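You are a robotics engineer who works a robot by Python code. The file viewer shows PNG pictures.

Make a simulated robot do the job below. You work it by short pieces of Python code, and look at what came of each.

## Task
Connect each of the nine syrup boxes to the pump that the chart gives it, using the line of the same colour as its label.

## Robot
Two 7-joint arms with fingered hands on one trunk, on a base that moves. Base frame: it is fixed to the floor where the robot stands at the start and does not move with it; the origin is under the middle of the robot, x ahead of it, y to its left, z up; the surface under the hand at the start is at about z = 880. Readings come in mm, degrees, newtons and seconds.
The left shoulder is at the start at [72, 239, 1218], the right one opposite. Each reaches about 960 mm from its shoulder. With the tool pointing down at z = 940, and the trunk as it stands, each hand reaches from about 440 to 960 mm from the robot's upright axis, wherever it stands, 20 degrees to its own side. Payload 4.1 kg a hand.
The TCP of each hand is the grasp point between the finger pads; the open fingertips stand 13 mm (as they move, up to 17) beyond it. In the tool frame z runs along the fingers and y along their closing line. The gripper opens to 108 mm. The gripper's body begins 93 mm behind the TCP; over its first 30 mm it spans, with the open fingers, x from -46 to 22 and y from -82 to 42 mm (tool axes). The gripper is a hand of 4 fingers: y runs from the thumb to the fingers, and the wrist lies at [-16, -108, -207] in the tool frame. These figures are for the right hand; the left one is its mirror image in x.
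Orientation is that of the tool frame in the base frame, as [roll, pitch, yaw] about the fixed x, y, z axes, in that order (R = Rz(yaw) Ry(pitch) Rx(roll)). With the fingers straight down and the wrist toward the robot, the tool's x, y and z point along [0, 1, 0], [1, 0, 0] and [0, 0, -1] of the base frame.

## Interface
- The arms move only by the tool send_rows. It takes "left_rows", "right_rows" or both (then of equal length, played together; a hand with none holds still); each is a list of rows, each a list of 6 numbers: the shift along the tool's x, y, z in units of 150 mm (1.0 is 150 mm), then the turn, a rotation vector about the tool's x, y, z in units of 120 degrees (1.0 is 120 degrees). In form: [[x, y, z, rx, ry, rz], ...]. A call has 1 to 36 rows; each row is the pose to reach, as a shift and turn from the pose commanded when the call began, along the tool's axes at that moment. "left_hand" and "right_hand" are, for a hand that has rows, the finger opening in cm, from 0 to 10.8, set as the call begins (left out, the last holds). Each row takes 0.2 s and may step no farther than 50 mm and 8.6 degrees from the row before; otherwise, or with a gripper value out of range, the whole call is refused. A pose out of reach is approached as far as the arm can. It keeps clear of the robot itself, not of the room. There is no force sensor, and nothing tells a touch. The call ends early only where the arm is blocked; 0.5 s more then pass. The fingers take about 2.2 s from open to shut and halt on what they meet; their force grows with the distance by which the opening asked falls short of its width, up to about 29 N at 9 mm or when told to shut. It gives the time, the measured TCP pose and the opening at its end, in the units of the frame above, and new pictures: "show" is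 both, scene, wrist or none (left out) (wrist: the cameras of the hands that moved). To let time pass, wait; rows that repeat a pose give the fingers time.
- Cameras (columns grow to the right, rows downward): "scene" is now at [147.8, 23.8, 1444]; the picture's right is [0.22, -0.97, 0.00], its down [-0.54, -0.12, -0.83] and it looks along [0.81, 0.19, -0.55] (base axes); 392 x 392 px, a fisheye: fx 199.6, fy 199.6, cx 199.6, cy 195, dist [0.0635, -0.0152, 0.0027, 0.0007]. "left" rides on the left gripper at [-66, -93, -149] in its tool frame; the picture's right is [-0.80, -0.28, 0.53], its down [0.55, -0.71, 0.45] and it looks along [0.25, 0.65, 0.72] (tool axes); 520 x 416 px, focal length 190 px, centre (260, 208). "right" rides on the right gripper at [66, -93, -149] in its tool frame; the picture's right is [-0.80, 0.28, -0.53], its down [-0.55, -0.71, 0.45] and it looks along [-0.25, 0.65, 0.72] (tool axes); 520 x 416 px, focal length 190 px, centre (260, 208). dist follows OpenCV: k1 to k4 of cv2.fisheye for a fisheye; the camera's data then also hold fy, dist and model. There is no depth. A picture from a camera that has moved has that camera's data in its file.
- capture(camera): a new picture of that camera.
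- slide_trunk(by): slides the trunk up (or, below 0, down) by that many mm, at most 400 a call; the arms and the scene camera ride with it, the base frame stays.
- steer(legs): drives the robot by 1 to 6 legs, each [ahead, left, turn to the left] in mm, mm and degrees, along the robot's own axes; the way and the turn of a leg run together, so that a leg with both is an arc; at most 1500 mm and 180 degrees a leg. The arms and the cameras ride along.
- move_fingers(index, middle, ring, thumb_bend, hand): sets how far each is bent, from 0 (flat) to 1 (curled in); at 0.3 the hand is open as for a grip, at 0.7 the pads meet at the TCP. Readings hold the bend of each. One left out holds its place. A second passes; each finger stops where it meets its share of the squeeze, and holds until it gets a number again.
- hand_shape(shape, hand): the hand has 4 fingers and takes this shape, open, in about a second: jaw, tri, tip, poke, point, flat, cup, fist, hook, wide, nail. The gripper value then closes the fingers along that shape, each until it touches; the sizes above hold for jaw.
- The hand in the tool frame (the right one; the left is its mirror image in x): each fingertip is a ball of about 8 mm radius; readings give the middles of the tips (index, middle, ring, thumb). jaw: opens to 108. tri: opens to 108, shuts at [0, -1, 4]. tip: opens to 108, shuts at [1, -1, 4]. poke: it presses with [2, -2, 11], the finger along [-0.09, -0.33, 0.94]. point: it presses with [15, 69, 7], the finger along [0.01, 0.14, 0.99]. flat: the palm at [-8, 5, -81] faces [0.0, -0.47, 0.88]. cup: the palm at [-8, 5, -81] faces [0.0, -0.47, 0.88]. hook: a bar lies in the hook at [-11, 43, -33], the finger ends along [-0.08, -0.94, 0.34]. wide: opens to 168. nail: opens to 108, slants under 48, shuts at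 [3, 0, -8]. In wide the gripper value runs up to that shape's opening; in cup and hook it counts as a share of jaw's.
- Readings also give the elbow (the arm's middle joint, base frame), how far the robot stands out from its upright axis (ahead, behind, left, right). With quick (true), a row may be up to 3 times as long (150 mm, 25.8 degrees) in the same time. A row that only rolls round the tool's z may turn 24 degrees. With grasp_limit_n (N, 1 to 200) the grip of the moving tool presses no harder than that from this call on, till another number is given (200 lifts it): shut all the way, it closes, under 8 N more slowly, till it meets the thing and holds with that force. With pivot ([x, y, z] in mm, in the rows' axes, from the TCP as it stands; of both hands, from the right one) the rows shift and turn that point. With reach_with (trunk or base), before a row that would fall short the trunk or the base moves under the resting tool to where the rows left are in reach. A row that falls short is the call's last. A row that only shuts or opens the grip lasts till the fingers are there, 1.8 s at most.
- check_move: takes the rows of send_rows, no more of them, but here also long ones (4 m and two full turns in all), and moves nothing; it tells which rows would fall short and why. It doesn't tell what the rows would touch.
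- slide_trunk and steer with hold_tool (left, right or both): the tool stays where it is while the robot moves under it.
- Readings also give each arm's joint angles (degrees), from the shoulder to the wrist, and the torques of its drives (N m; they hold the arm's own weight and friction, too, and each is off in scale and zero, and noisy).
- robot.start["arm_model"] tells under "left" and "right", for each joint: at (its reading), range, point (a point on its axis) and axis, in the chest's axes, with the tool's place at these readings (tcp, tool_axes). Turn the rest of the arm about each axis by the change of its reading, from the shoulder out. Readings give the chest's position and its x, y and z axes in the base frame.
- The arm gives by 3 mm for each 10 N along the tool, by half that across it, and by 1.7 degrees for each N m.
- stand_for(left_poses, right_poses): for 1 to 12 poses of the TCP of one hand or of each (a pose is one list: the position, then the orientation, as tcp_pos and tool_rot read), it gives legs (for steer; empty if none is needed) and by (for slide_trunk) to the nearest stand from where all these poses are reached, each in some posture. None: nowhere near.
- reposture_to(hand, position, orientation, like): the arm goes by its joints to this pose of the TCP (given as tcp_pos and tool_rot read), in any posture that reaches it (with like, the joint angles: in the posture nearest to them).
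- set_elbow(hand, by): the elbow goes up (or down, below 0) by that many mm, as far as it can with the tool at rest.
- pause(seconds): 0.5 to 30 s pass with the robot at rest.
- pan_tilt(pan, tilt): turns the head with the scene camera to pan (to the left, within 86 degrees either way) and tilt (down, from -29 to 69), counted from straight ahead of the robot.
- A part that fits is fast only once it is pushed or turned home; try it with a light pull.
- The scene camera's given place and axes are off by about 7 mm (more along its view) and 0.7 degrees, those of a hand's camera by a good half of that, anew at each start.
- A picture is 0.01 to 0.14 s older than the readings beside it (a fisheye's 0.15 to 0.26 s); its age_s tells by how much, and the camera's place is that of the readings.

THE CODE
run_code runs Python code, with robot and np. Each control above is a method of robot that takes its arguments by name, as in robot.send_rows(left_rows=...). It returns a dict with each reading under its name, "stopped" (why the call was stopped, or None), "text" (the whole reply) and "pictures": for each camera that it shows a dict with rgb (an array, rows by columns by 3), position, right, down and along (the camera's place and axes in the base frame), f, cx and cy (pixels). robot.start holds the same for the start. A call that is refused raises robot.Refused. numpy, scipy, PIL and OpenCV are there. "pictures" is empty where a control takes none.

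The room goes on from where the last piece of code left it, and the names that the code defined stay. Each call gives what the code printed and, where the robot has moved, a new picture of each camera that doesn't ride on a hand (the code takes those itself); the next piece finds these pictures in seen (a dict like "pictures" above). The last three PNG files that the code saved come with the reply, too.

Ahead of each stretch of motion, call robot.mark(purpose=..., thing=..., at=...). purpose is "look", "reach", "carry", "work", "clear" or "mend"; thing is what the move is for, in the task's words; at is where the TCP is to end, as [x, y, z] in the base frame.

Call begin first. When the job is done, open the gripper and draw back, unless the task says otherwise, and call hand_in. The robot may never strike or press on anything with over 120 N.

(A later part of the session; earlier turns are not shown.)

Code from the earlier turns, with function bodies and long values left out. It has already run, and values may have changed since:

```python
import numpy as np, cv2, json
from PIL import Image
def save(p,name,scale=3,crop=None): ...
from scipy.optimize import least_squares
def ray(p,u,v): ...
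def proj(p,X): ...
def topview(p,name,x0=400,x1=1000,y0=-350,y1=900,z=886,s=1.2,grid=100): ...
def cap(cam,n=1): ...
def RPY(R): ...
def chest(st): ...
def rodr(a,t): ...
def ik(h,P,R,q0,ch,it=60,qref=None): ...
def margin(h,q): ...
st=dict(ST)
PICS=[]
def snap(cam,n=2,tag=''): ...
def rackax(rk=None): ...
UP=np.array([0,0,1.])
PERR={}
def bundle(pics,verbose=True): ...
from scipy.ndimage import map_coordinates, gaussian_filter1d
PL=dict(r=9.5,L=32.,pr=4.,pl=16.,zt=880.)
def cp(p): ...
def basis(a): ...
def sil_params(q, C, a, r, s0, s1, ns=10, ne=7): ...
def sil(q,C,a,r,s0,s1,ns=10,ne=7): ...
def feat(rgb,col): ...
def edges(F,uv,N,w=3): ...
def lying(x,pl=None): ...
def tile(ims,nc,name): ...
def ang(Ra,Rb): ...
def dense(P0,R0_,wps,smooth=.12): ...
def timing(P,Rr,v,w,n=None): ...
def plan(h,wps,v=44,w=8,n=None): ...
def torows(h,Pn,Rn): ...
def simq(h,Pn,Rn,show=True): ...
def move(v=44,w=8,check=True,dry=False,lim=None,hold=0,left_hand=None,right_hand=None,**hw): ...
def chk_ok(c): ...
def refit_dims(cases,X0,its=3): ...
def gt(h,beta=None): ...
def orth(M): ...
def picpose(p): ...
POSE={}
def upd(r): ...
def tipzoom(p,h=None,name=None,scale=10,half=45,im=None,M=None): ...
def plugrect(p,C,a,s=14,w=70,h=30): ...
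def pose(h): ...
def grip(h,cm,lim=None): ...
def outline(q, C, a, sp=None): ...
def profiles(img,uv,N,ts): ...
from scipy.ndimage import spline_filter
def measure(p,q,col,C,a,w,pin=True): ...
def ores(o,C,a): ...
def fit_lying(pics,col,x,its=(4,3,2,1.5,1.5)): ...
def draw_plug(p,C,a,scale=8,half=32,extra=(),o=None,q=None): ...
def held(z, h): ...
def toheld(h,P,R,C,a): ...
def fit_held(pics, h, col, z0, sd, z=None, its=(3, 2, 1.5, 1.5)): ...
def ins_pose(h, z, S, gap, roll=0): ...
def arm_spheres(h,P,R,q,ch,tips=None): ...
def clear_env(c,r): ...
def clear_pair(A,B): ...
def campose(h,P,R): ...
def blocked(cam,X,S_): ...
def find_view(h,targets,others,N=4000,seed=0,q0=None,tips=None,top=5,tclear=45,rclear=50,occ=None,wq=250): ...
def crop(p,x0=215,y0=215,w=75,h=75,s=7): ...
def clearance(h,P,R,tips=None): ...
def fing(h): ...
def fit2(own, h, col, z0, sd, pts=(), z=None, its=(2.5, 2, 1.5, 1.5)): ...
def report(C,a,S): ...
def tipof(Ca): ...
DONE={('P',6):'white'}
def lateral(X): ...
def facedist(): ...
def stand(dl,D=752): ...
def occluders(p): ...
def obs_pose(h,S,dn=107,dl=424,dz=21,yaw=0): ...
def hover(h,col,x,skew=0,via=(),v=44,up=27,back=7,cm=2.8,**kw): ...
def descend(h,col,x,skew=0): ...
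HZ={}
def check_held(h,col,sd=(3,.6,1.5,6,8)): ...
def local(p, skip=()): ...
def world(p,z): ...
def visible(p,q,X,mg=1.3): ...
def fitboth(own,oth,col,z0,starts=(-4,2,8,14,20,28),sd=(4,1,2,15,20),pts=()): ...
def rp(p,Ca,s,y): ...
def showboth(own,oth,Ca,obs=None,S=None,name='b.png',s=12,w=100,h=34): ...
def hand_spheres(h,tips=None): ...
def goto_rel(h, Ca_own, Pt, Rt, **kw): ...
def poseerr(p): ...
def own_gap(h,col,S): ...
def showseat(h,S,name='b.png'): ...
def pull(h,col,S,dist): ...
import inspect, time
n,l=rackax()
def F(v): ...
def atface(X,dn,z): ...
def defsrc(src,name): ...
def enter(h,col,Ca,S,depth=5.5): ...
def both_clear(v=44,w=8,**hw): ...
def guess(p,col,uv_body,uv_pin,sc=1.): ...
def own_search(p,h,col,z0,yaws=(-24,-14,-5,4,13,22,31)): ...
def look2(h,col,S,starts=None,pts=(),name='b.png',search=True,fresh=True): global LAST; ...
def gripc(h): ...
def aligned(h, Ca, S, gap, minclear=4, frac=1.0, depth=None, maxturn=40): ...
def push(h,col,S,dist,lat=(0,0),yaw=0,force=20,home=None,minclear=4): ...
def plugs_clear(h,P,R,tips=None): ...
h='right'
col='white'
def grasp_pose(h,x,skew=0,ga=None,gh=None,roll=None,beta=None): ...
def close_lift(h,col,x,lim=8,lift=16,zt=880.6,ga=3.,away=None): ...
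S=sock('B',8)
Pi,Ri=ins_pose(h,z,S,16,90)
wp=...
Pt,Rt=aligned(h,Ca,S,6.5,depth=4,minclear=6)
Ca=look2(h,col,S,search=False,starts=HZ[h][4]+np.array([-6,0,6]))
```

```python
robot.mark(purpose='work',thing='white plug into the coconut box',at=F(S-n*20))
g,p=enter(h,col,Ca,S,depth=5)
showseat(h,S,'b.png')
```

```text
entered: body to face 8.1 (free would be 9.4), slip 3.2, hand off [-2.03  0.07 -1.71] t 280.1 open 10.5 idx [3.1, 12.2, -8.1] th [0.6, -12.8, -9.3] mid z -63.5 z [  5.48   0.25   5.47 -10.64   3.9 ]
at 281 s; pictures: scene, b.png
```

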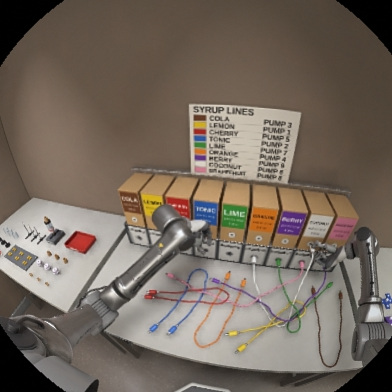

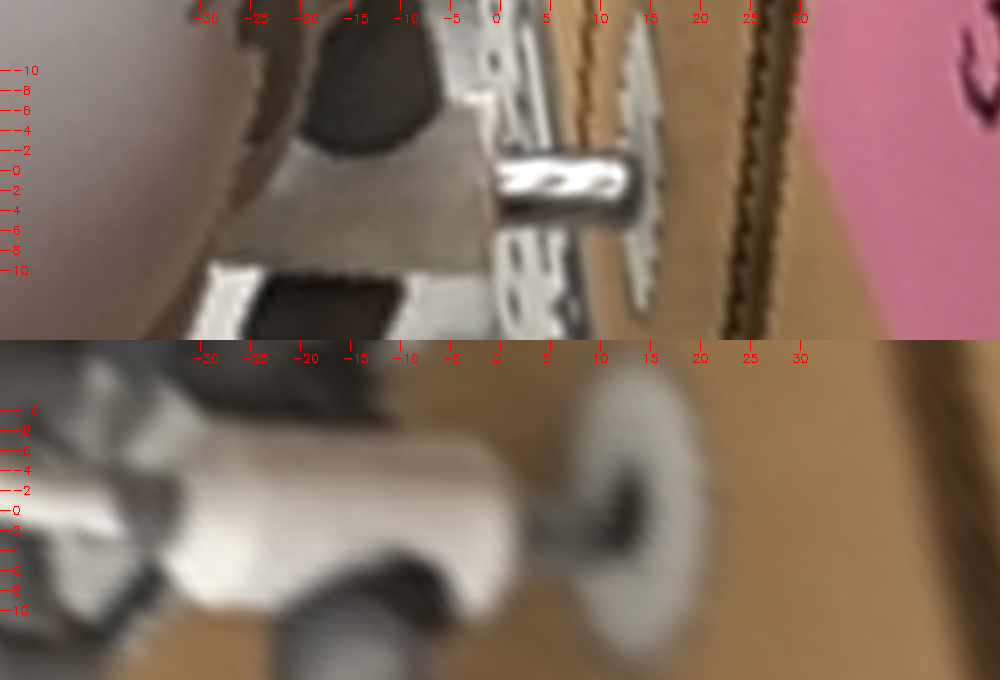

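```python
ch=chest(st); AR=arm_spheres('right',*pose('right'),np.array(st['right_joint angles']),ch)
for dl,dz,dn,yw in ((170,45,107,0),(170,60,100,-8),(200,70,107,0),(200,70,107,-10),(140,60,100,0)):
    Po,Ro=obs_pose('left',S,dn=dn,dl=dl,dz=dz,yaw=yw); ql,e,er,pts=ik('left',Po,Ro,np.array(st['left_joint angles']),ch); q=campose('left',Po,Ro); d=q['position']-S
    print((dl,dz,dn,yw),ql.round(),round(e),margin('left',ql).min().round(),'cam',np.round([d@n,d@l,d[2]]),'px',np.round(proj(q,np.array([S,S-n*60]))).tolist(),'arms',round(clear_pair(arm_spheres('left',Po,Ro,ql,ch),AR)),clearance('left',Po,Ro)[0])
```

```text
(170, 45, 107, 0) [ 57.  17. -63.  94.  28. -69.  73.] 0 40.0 cam [-209.  171.  203.] px [[320.0, 151.0], [350.0, 165.0]] arms 161 52.2
(170, 60, 100, -8) [ 59.  18. -62.  93.  35. -65.  64.] 0 41.0 cam [-200.  185.  218.] px [[308.0, 159.0], [338.0, 171.0]] arms 159 40.9
(200, 70, 107, 0) [ 57.  21. -62. 100.  31. -71.  73.] 0 44.0 cam [-209.  201.  228.] px [[335.0, 153.0], [364.0, 167.0]] arms 194 52.2
(200, 70, 107, -10) [ 57.  23. -60.  99.  38. -66.  61.] 0 45.0 cam [-207.  219.  228.] px [[312.0, 153.0], [341.0, 162.0]] arms 190 47.0
(140, 60, 100, 0) [ 61.  14. -66.  90.  30. -69.  76.] 0 37.0 cam [-202.  141.  218.] px [[310.0, 169.0], [338.0, 187.0]] arms 133 45.2
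at 281 s; pictures: none, as the robot has not moved
```

```python
def obs_box(S,h='left'): return obs_pose(h,S,dn=107,dl=175,dz=52)
P,R=pose(h); G=P+R@gripc(h); yax=R[:,1]-n*(R[:,1]@n); yax/=np.linalg.norm(yax)
Y=rodr(n,np.radians(14))@rodr(yax,np.radians(6)); G2=S-n*(7.5+32.5)+l*3
Pt,Rt=G2+Y@(P-G),Y@R
robot.mark(purpose='mend',thing='white plug, line it up again with the coconut box',at=F(Pt))
print(Pt-P,RPY(Rt),clearance(h,Pt,Rt))
wl=[obs_box(S)]; wr=[(P-n*6,R),(Pt,Rt),(Pt+1e-3,Rt)]
o=both_clear(right=wr,left=wl,v=36)
move(right=wr,left=wl,v=36)
HZ[h]=np.array([2.,-0.5,9.,-11.,10.])
Ca=look2(h,col,S)
save(LAST[1],'a.png',2)
```

```text
[-10.54   4.59   2.79] [-82.63  16.87 -23.92] (np.float64(29.3), np.float64(125.2))
arms, rack, table, plugs: [[357, 357, 328, 296, 265, 234, 203, 171, 161], [11, 14, 17, 20, 23, 26, 28, 29, 29], [135, 133, 132, 131, 129, 128, 127, 126, 125], [73, 73, 73, 72, 72, 72, 72, 71, 71]]
right at [ 933.76  -24.67 1060.46] off [ 1.74 -2.34 -0.74] 0.2 deg open 11.6 q [ 28  22  16  75  74 -90 129] elbow z 1130.2
left at [ 840.46  128.74 1111.21] off [-0.54 -1.68 -0.21] 0.2 deg open 27.4 q [ 50  12 -54  96  23 -76  64] elbow z 1197.5
still moving
still moving
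(['B8', 'B9'], [-0.32, -0.01, 0.02, -0.01, -0.05, 0.02], 0.05) (['P3', 'P4', 'P5', 'B7'], [-0.02, -0.75, -0.49, 0.02, -0.08, -0.09], 0.11)
own 17.7 [  0.29  -0.9    8.77 -11.63  10.13]
  score 80.4 [17.7 31.5] [  0.4   -0.28   7.51 -13.56  14.04]
  score 80.4 [17.7 31.5] [  0.4   -0.28   7.51 -13.57  14.04]
  score 80.4 [17.7 31.5] [  0.4   -0.28   7.51 -13.56  14.04]
pin end: gap 8.4 left -5.9 up -0.9 | yaw -16.1 pitch -0.8
at 291 s; pictures: scene, b.png, a.png
```

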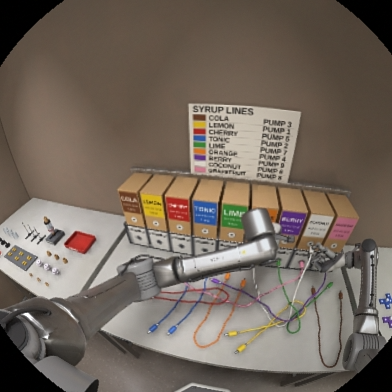

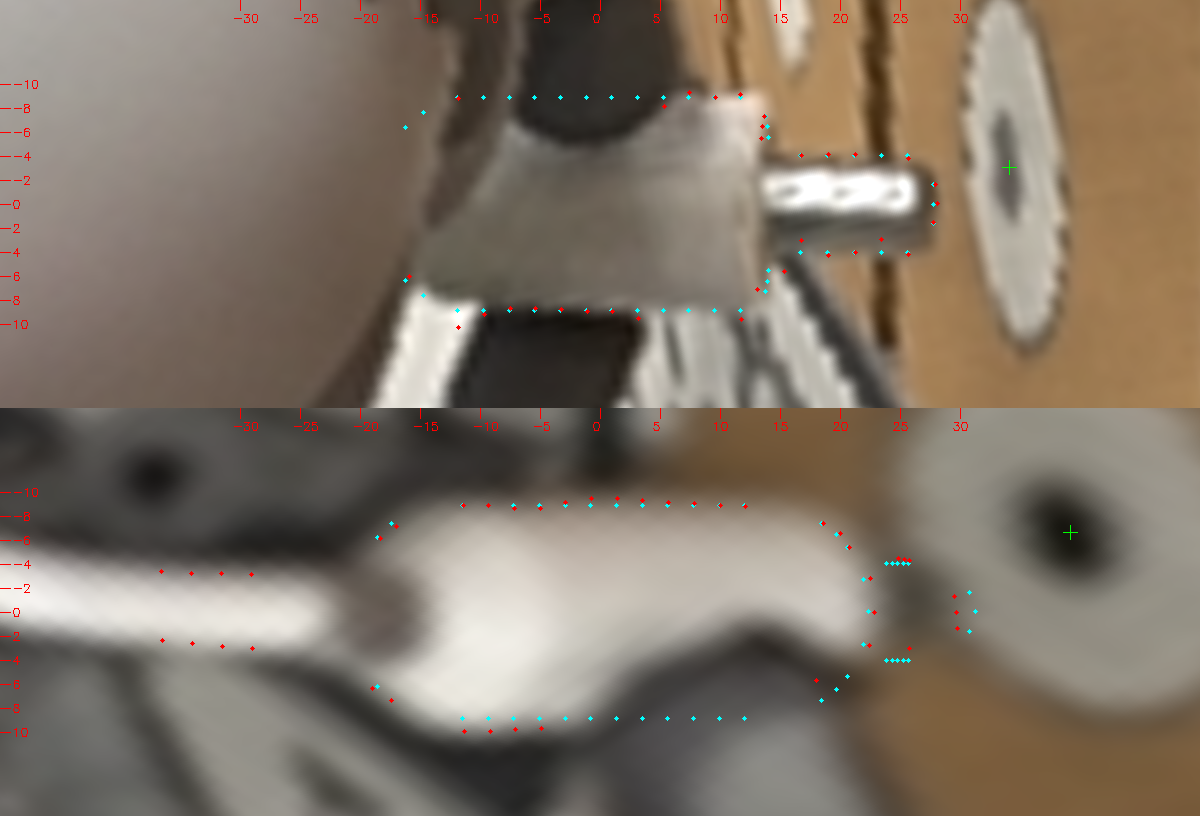

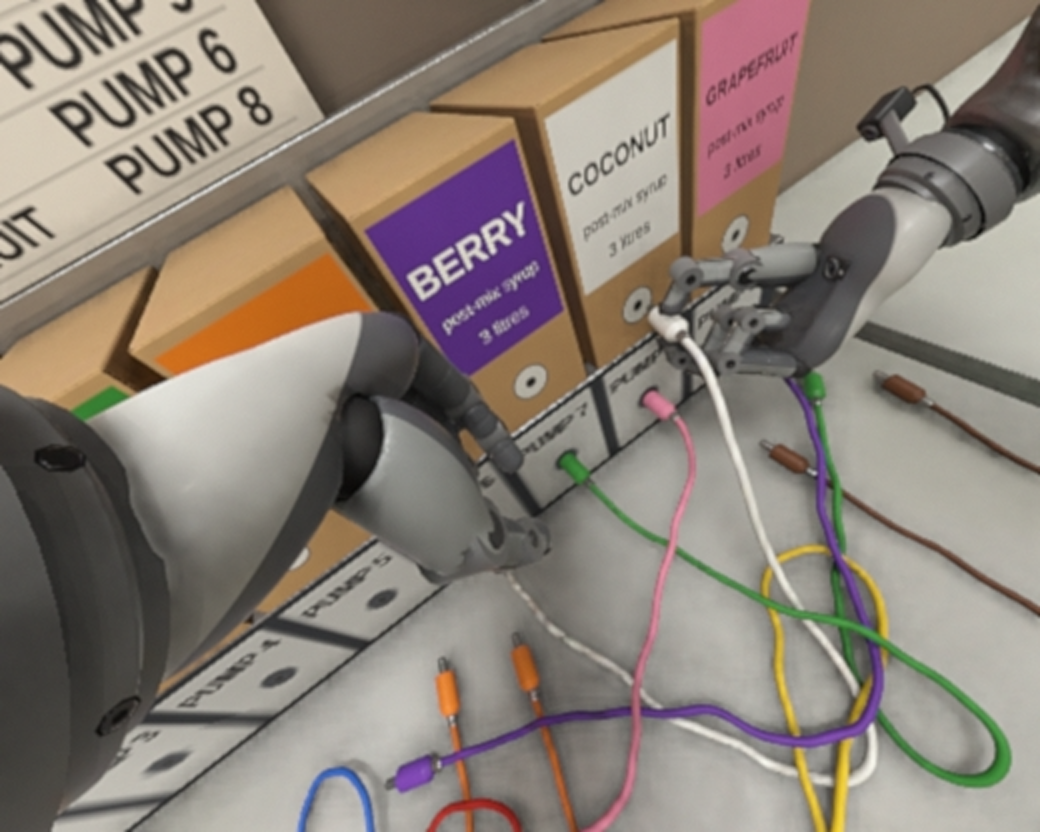

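```python
def tip_to(h,Ca,S,gap,k=2):
    n,l=rackax(); P,R=poseerr(LAST[0]); POSE[h]=(P,R); T=tipof(Ca); tilt=Ca[1]-n*(Ca[1]@n); D=S+tilt*(2-max(gap,0)*.0)-n*gap-T
    Dl=D-n*(D@n); Pn=[P+Dl*min(1,1.6*f)+n*(D@n)*f for f in np.linspace(0,1,k+1)[1:]]
    upd(robot.send_rows(**{h+'_rows':torows(h,Pn,[R]*k)})); return D
robot.mark(purpose='work',thing='white plug into the coconut box',at=F(S-n*20))
print(tip_to(h,Ca,S,2.5))
Ca=look2(h,col,S,search=False,starts=[HZ[h][4]])
```

```text
[5.1  6.07 0.85]
still moving
still moving
0 (['P3', 'P4', 'P5', 'B7'], [-0.01, -0.74, -0.48, 0.01, -0.08, -0.08], 0.13)
  score 89.7 [16.7 36.5] [  0.64  -0.21   7.15 -13.65   9.52]
pin end: gap 2.6 left 2.9 up 1.8 | yaw -11.8 pitch 0.5
at 300 s; pictures: scene, b.png
```

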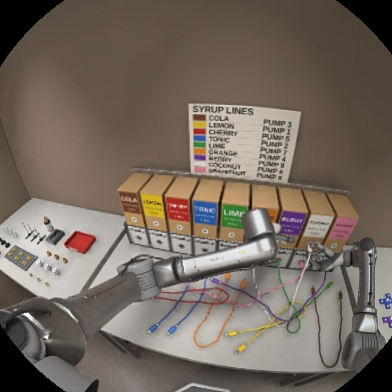

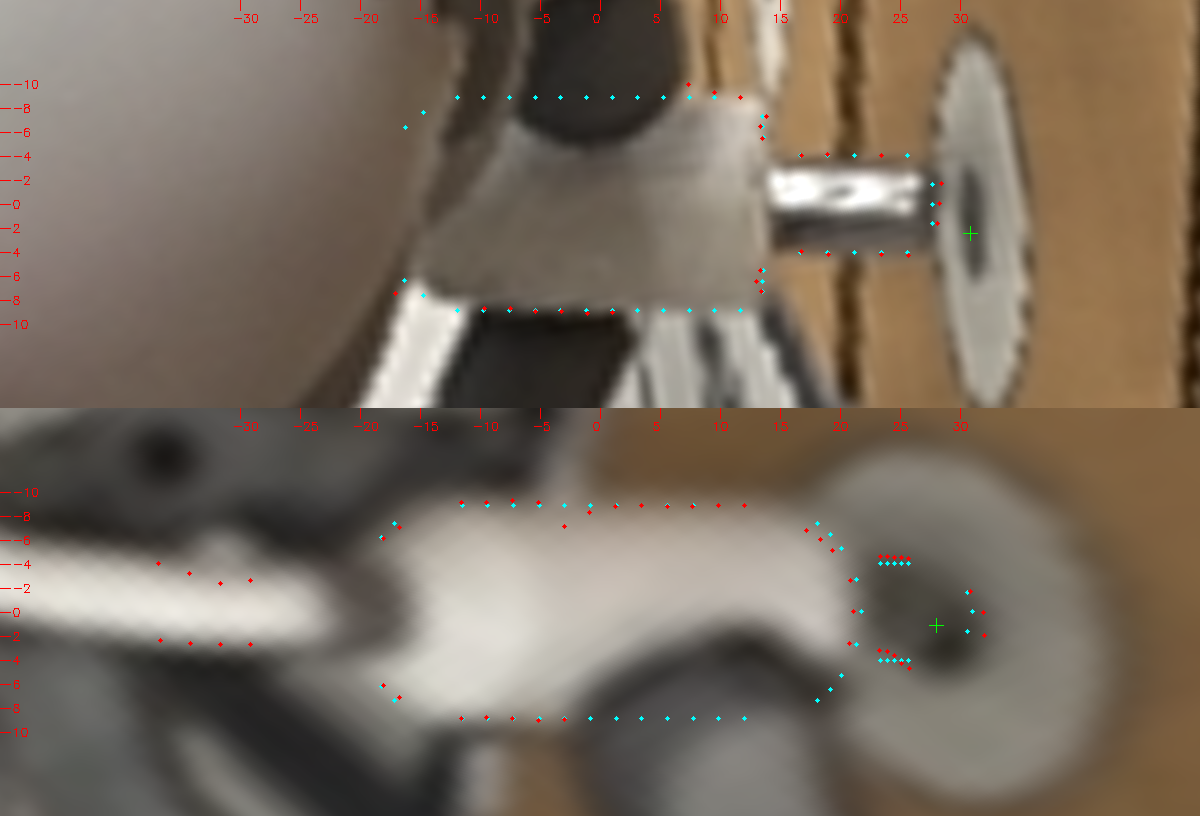

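```python
def ringfit(p,S,Ca=None,extra=None):
    n,l=rackax(); kind='B' if S[2]>1000 else 'P'; r=16. if kind=='B' else 14.
    if 'spl' not in p: p['spl']=np.stack([spline_filter(p['rgb'][...,c].astype(np.float32),3,output=np.float32) for c in range(3)],-1)
    q=cp(p); th=np.linspace(0,2*np.pi,48,endpoint=False); rad=np.cos(th)[:,None]*l+np.sin(th)[:,None]*UP; X=S+r*rad
    uv=proj(q,X); c=proj(q,S)
    if uv.min()<3 or uv[:,0].max()>516 or uv[:,1].max()>412: return None
    t=proj(q,X+.1*np.cross(n,rad))-uv; N=np.stack([t[:,1],-t[:,0]],1); N/=np.linalg.norm(N,axis=1)[:,None]; N*=np.sign(((uv-c)*N).sum(1))[:,None]
    occ=list(p['occ'] if 'occ' in p else occluders(p))+list(extra or [])
    if Ca is not None: occ+=[(Ca[0]+Ca[1]*s,9.) for s in np.linspace(-13,7,6)]+[(Ca[0]+Ca[1]*s,4.) for s in np.linspace(14,25,4)]
    vis=visible(dict(occ=occ),q,X,mg=1.5); sh=np.zeros(3)
    if vis.sum()<14: return None
    for w in (2.5,1.8,1.3):
        ts=np.arange(-w-1.5,w+1.51,.25); base=uv+sh[:2]+N*sh[2]; pr=profiles(p['spl'],base,N,ts); g=gaussian_filter1d(pr,1.6,axis=1,order=1)*4
        G=np.maximum(-g[...,2] if kind=='B' else g.mean(2),0); j=(G*np.exp(-.5*(ts/(w*1.2))**2))[:,6:-6].argmax(1)+6; i=np.arange(len(j))
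        den=G[i,j-1]-2*G[i,j]+G[i,j+1]; off=np.clip((G[i,j-1]-G[i,j+1])/(2*np.minimum(den,-1e-6)),-1,1); d=ts[j]+off*.25+N@sh[:2]+sh[2]
        W=np.clip(G[i,j]/12,0,1)*vis*((j>6)&(j<len(ts)-7))
        s=least_squares(lambda x:np.r_[(N@x[:2]+x[2]-d)*W/.25,x[2]/.25,x[:2]/2],sh,loss='cauchy'); sh=s.x
    Z=(S-q['position'])@q['along']; e=PERR.get(p['id'],np.zeros(6)).copy(); e[:2]-=sh[:2]*Z/q['f']; PERR[p['id']]=e
    return np.round(sh,2).tolist(),int((W>.5).sum())
src=inspect.getsource(look2).replace("    Ca,obs=fitboth(","    c_,a_=held(z0,h); Pq,Rq=picpose(pa2); Cq=(Pq+Rq@c_,Rq@a_); pb['occ']=occluders(pa2); print('rings',ringfit(pa2,S,Cq),ringfit(pb,S,Cq))\n    Ca,obs=fitboth(").replace("print(local(pa2),local(pb))","local(pa2); local(pb)").replace("range(3)","range(5)"); defsrc(src,'look2')
Ca=look2(h,col,S,search=False,starts=[HZ[h][4]])
```

```text
rings ([-0.78, 0.73, -0.59], 43) ([-0.14, 0.03, -0.72], 34)
  score 86.9 [15.8 35.6] [  1.64  -0.31   7.42 -14.27   7.97]
pin end: gap 2.1 left 3.0 up 1.5 | yaw -10.5 pitch 1.5
at 306 s; pictures: b.png
```

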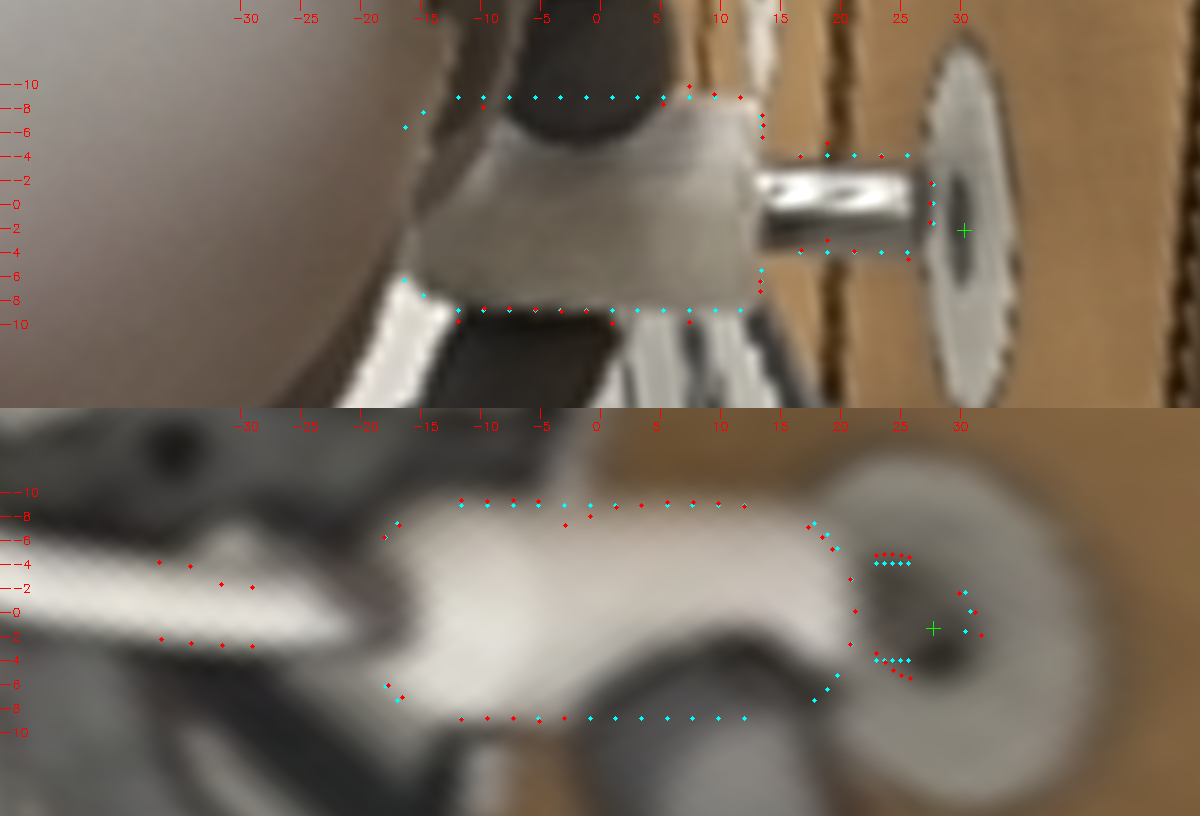

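```python
src=inspect.getsource(measure).replace("*visible(p,q,X)*","*visible(p,q,X)*((X-sock('P',5))@rackax()[0]<np.where(isp,-.3,5))*"); defsrc(src,'measure')
def enter(h,col,Ca,S,depth=5.5,catch=2.6):
    n,l=rackax(); P,R=poseerr(LAST[0]); POSE[h]=(P,R); T=tipof(Ca); g=float((S-T)@n); G=P+R@gripc(h); Lg=float((T-G)@Ca[1]); G=T-Ca[1]*Lg
    tilt=Ca[1]-n*(Ca[1]@n); D=S+tilt*1.5-T; Dl=D-n*g
    P1=P+Dl+n*max(g-1.5,0); P2=P+Dl+n*(g+catch); P4=P+(S+n*(depth-Lg)-G)
    Pn=([P+(P1-P)*.6] if g>5 else [])+[P1,P1+(P2-P1)*.5,P2]+([P2+(P4-P2)*.25,P2+(P4-P2)*.6] if np.linalg.norm(tilt)>.08 else [])+[P4]
    upd(robot.send_rows(**{h+'_rows':torows(h,Pn,[R]*len(Pn))}))
    Pm,Rm=pose(h); z0=HZ[h].copy(); c,a=held(z0,h); Gt=c-a*(z0[0]+2.7); a2=Rm.T@n; HZ[h]=toheld(h,Pm,Rm,Pm+Rm@(Gt+a2*(z0[0]+2.7)),n)
    print('hand off',pose(h)[0]-P4,fing(h))
    Ca=look2(h,col,S,search=False,starts=HZ[h][4]+np.array([-4,0,5])); g=float((S-Ca[0])@n-PL['L']/2); Gm=Ca[0]-Ca[1]*(HZ[h][0]+2.7)-S
    print('body to face %.1f (free %.1f); grip left %.1f up %.1f'%(g,PL['pl']-depth,Gm@l,Gm[2])); return g,Ca,(-float(Gm@l),-float(Gm[2]))
g,Ca,lat=enter(h,col,Ca,S)
showseat(h,S,'a.png')
```

```text
hand off [-0.68  1.66 -1.23] t 312.0 open 11.9 idx [2.0, 14.3, -6.6] th [1.3, -13.7, -9.4] mid z -63.0
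rings ([-0.07, -0.34, -0.64], 42) ([-0.09, 0.01, -0.68], 38)
  score 80.0 [16.4 32.4] [  0.65  -0.98   8.98 -12.63  -1.02]
  score 80.0 [16.4 32.4] [  0.65  -0.98   8.98 -12.63  -1.02]
  score 79.9 [16.4 32.3] [  0.64  -0.98   8.98 -12.63  -1.02]
pin end: gap -3.9 left -1.3 up 0.6 | yaw -1.6 pitch 2.1
body to face 10.4 (free 8.9); grip left -0.5 up -0.6
at 312 s; pictures: scene, b.png, a.png
```

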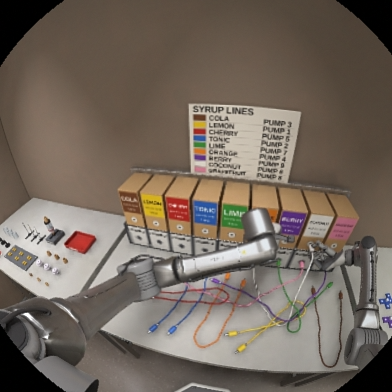

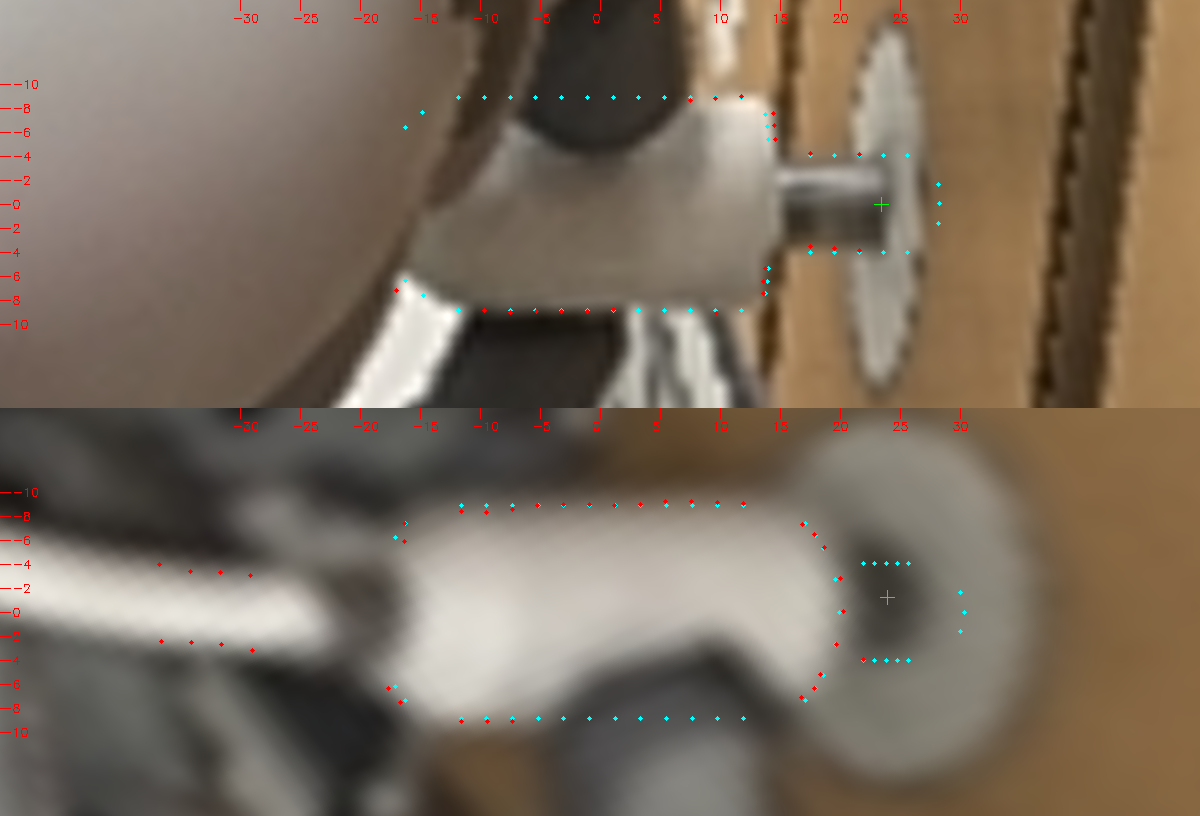

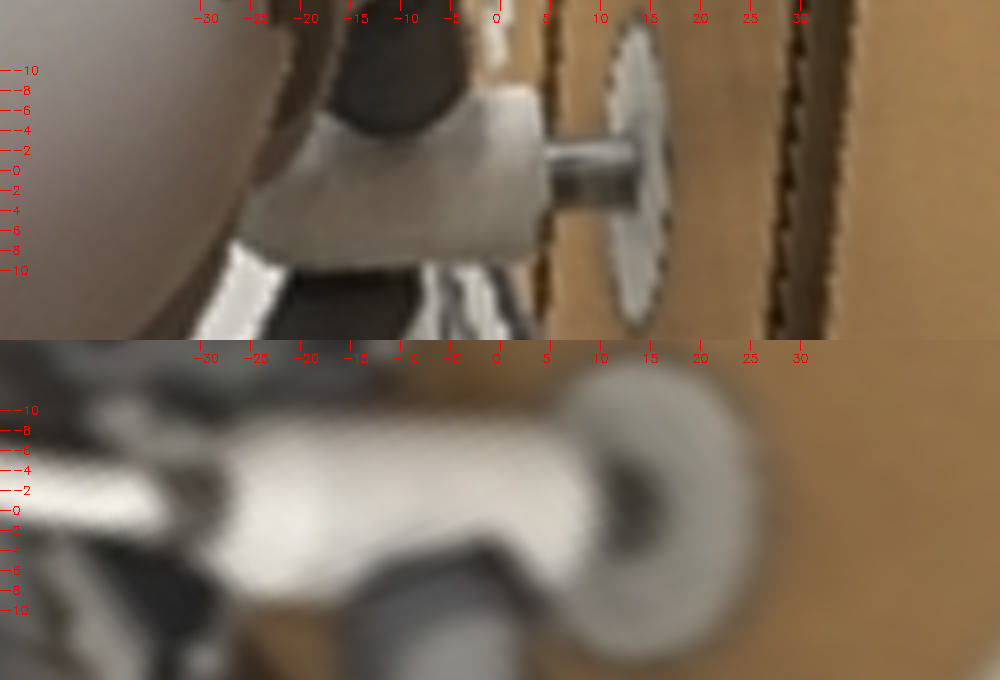

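```python
def seat_gap(h,col,S):
    n,l=rackax(); Ca=look2(h,col,S,search=False,starts=[HZ[h][4]],name='s.png'); return float((S-Ca[0])@n-PL['L']/2)
def push(h,col,S,dist,lat=(0,0),force=20,home=None,minclear=3.5,turn=None):
    n,l=rackax(); P,R=pose(h); D=n*dist+l*lat[0]+UP*lat[1]; G=P+R@gripc(h); sg=1 if h=='right' else -1
    yax=R[:,1]-n*(R[:,1]@n); yax/=np.linalg.norm(yax); home=dist-3 if home is None else home
    u=R@gt(h)[1]; u=u-n*(u@n); u/=np.linalg.norm(u); z3=HZ[h][3]
    if turn is None: turn=-sg*np.sign(z3)*max(0,abs(z3)-6)*.7
    for back in np.arange(0,25,.5):
        Y=rodr(yax,sg*np.radians(back))@rodr(u,np.radians(turn))
        if clearance(h,G+Y@(P-G)+n*home,Y@R)[0]>=minclear: break
    else: raise RuntimeError('no room')
    k=max(2,int(np.ceil(dist/3.5))); f=np.linspace(0,1,k+1)[1:]; Pn=[];Rn=[]
    for x in f:
        Y=rodr(yax,sg*np.radians(back*min(1,x*dist/max(home,1))))@rodr(u,np.radians(turn*np.clip((x-.2)/.5,0,1))); Pn.append(G+Y@(P-G)+n*dist*x+(D-n*dist)*min(1,2.5*x)); Rn.append(Y@R)
    upd(robot.send_rows(**{h+'_rows':torows(h,Pn,Rn),h+'_hand':0,'grasp_limit_n':force}))
    Pm,Rm=pose(h); HZ[h][3:]=toheld(h,Pm,Rm,Pm,n)[3:]; HZ[h][0]-=1; short=float((Pn[-1]-Pm)@n)
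    g=seat_gap(h,col,S)
    print('pushed (back %.1f, turn %.1f): body to face %.1f arm short %.1f clear %.1f'%(back,turn,g,short,clearance(h,*pose(h))[0]),fing(h)); return g,short
def pull(h,col,S,dist):
    n,l=rackax(); P,R=pose(h)
    upd(robot.send_rows(**{h+'_rows':torows(h,[P-n*dist*.6,P-n*dist],[R]*2)})); HZ[h][0]+=1
    g=seat_gap(h,col,S); print('pulled: body to face %.1f hand moved %.1f'%(g,(pose(h)[0]-P)@n)); return g
def seatpic(S):
    n,l=rackax(); return np.vstack([plugrect(p,S-n*13.25,n,s=8,w=90,h=36) for p in LAST])
def finish(h,col,S,g,lat):
    g,short=push(h,col,S,g+4.5,tuple(np.clip(lat,-1.8,1.8))); ims=[seatpic(S)]
    if g<1.8: g=pull(h,col,S,short+3.8); ims.append(seatpic(S))
    tile(ims,2,'a.png'); return g,short
g,short=finish(h,col,S,g,lat)
```

```text
rings ([-0.39, -0.31, -0.56], 36) ([-0.11, -0.04, -0.66], 30)
  score 75.0 [12.8 31.3] [-0.33 -0.05  8.76 -9.03 -2.31]
pin end: gap -13.8 left -1.3 up 0.6 | yaw -0.8 pitch 3.0
pushed (back 0.0, turn 4.6): body to face 0.6 arm short 4.3 clear 7.4 t 313.5 open 11.9 idx [2.1, 14.0, -7.9] th [0.7, -13.4, -8.5] mid z -63.0
rings ([-0.57, 0.65, -0.38], 35) ([-0.31, -0.1, -0.76], 29)
  score 70.7 [13.7 28.5] [ 0.87 -0.12  8.66 -8.93 -1.95]
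pin end: gap -13.5 left -1.0 up 1.1 | yaw -1.0 pitch 3.1
pulled: body to face 0.9 hand moved -0.8
at 314 s; pictures: scene, s.png, a.png
```

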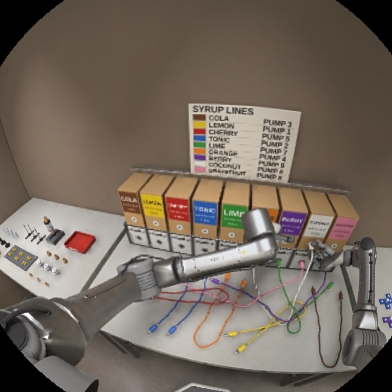

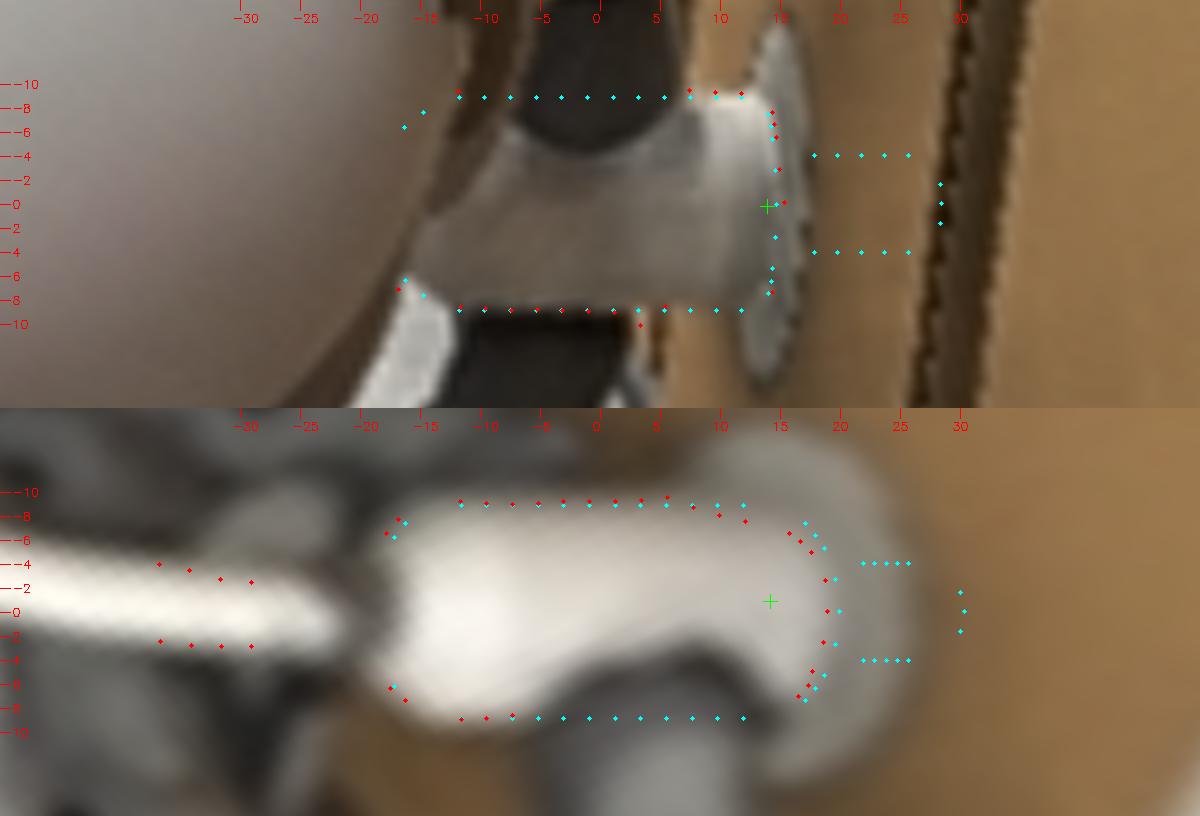

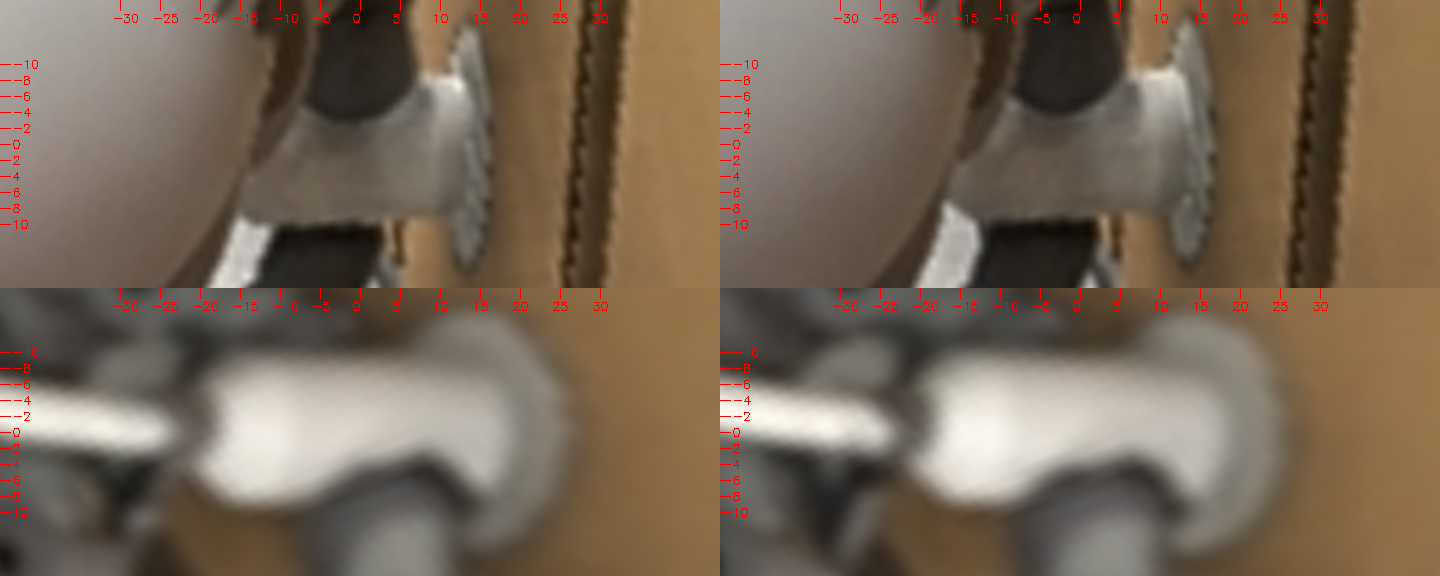

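```python
DONE[('B',8)]='white'
pl_=cap('left',3); pl_['cam']='left'; pl_['st']=dict(st); pl_['id']=len(PICS); pl_['tag']='tangle'; PICS.append(pl_); local(pl_)
tile([crop(pl_,350,250,170,166,8)],1,'a.png')
topview(cp(pl_),'b.png',x0=550,x1=1000,y0=-300,y1=450,z=884,s=2)
pr=snap('right',2); save(pr,'c.png',2)
```

```text
at 314 s; pictures: a.png, b.png, c.png
```

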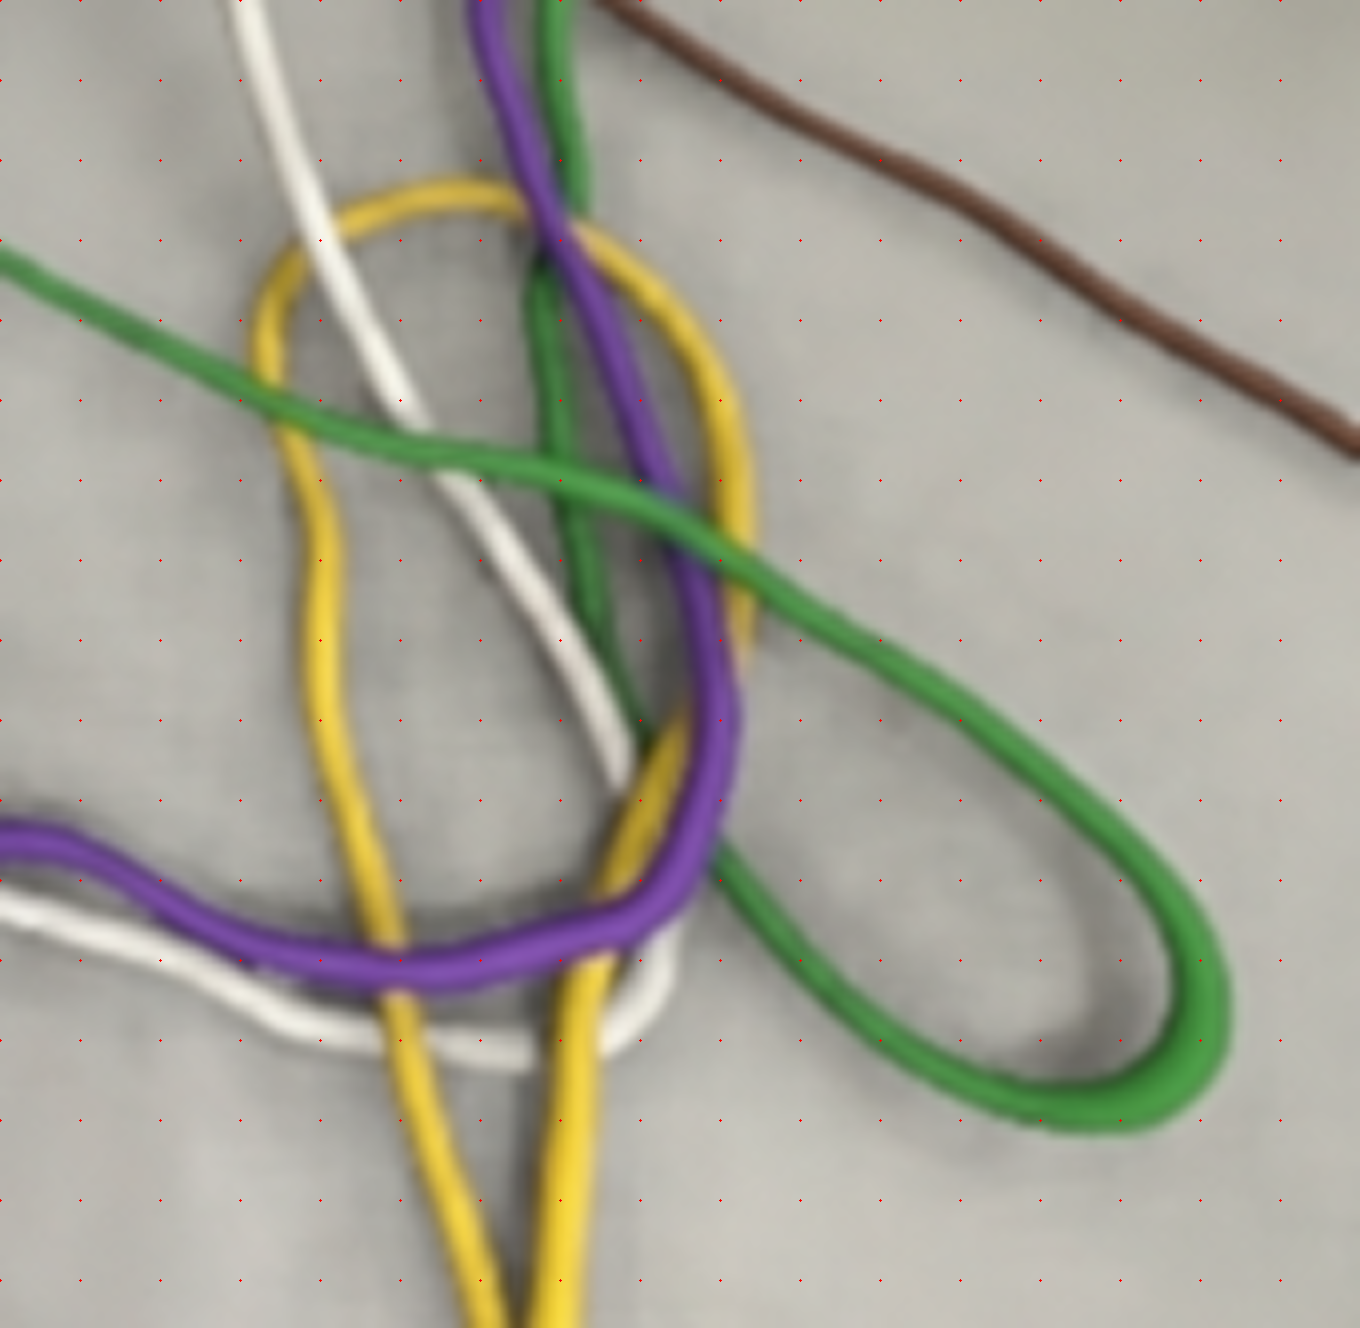

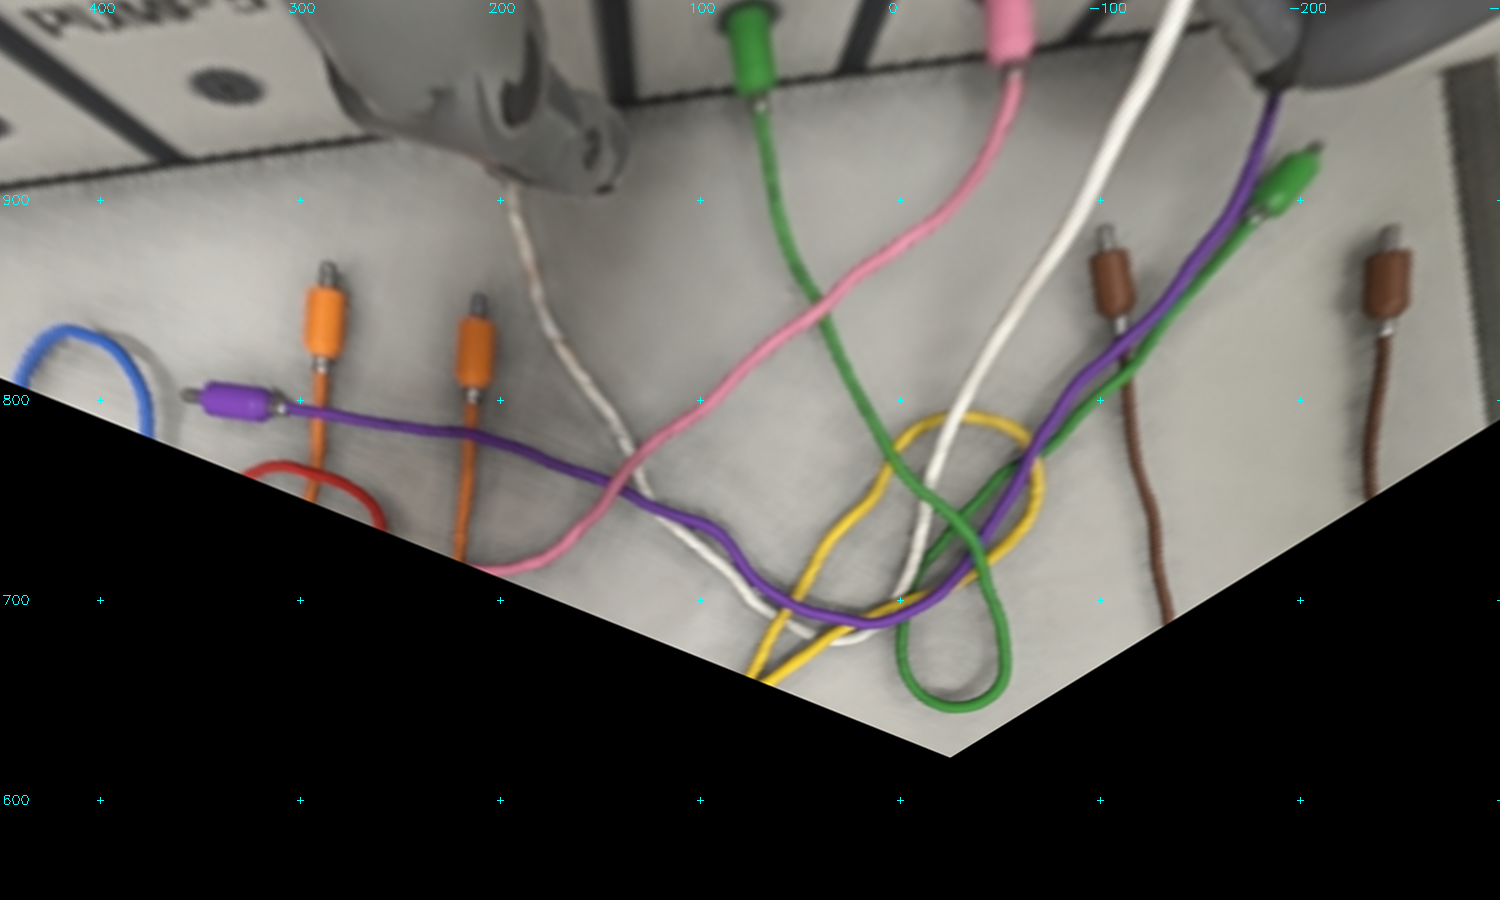

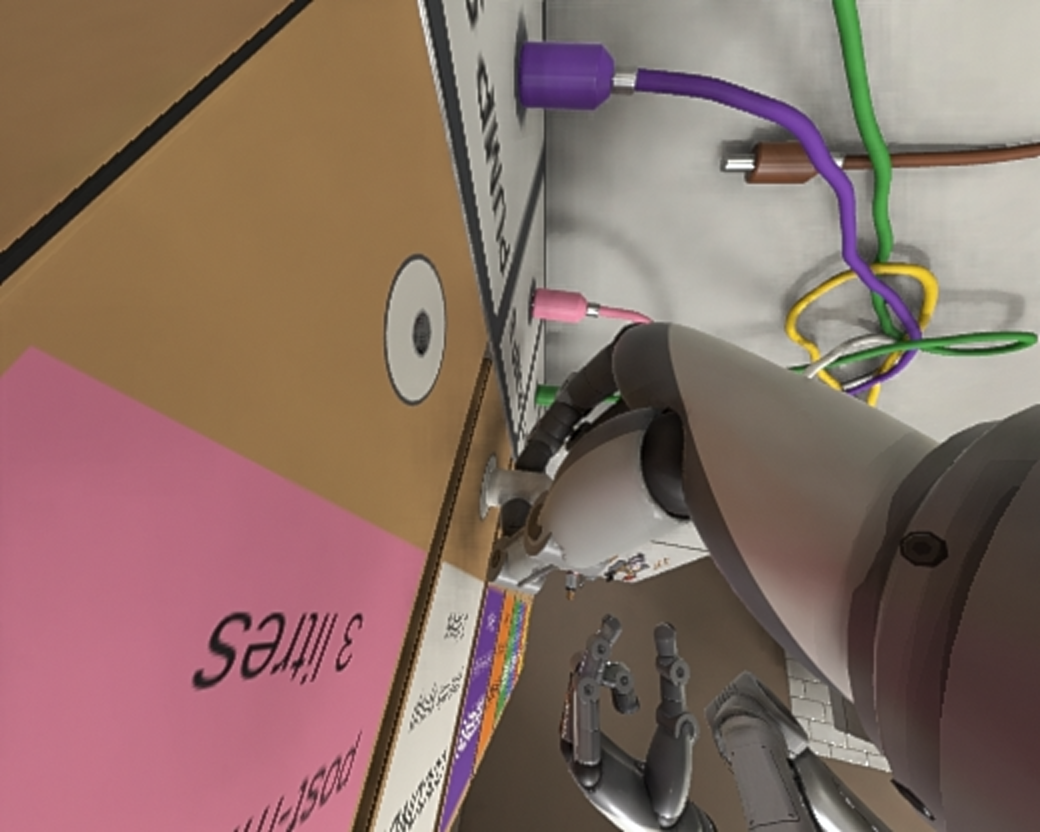

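```python
local(pr)
def resamp(pts,k=200):
    pts=np.array(pts,float); from scipy.interpolate import splprep,splev
    tck,u=splprep(pts.T,s=0,k=min(3,len(pts)-1)); return np.array(splev(np.linspace(0,1,k),tck)).T
def curve3(pa,A,pb,B):
    qa,qb=cp(pa),cp(pb); Bs=resamp(B); db=np.array([ray(qb,*u) for u in Bs]); b=qb['position']-qa['position']; out=[]
    for u in A:
        da=ray(qa,*u); nn=np.cross(da,b); nn/=np.linalg.norm(nn); f=db@nn; c=[]
        for i in np.where(f[:-1]*f[1:]<0)[0]:
            t=np.linalg.lstsq(np.stack([da,-db[i]],1),b,rcond=None)[0]; X=qa['position']+da*t[0]
            if 872<X[2]<1080: c.append(np.round(X).astype(int).tolist())
        out.append(c); print(np.round(u),c)
    return out
tile([crop(pr,380,110,140,110,9)],1,'a.png')
ps=snap('scene',3); tile([crop(ps,250,260,90,90,10)],1,'b.png')
```

```text
at 314 s; pictures: a.png, b.png
```

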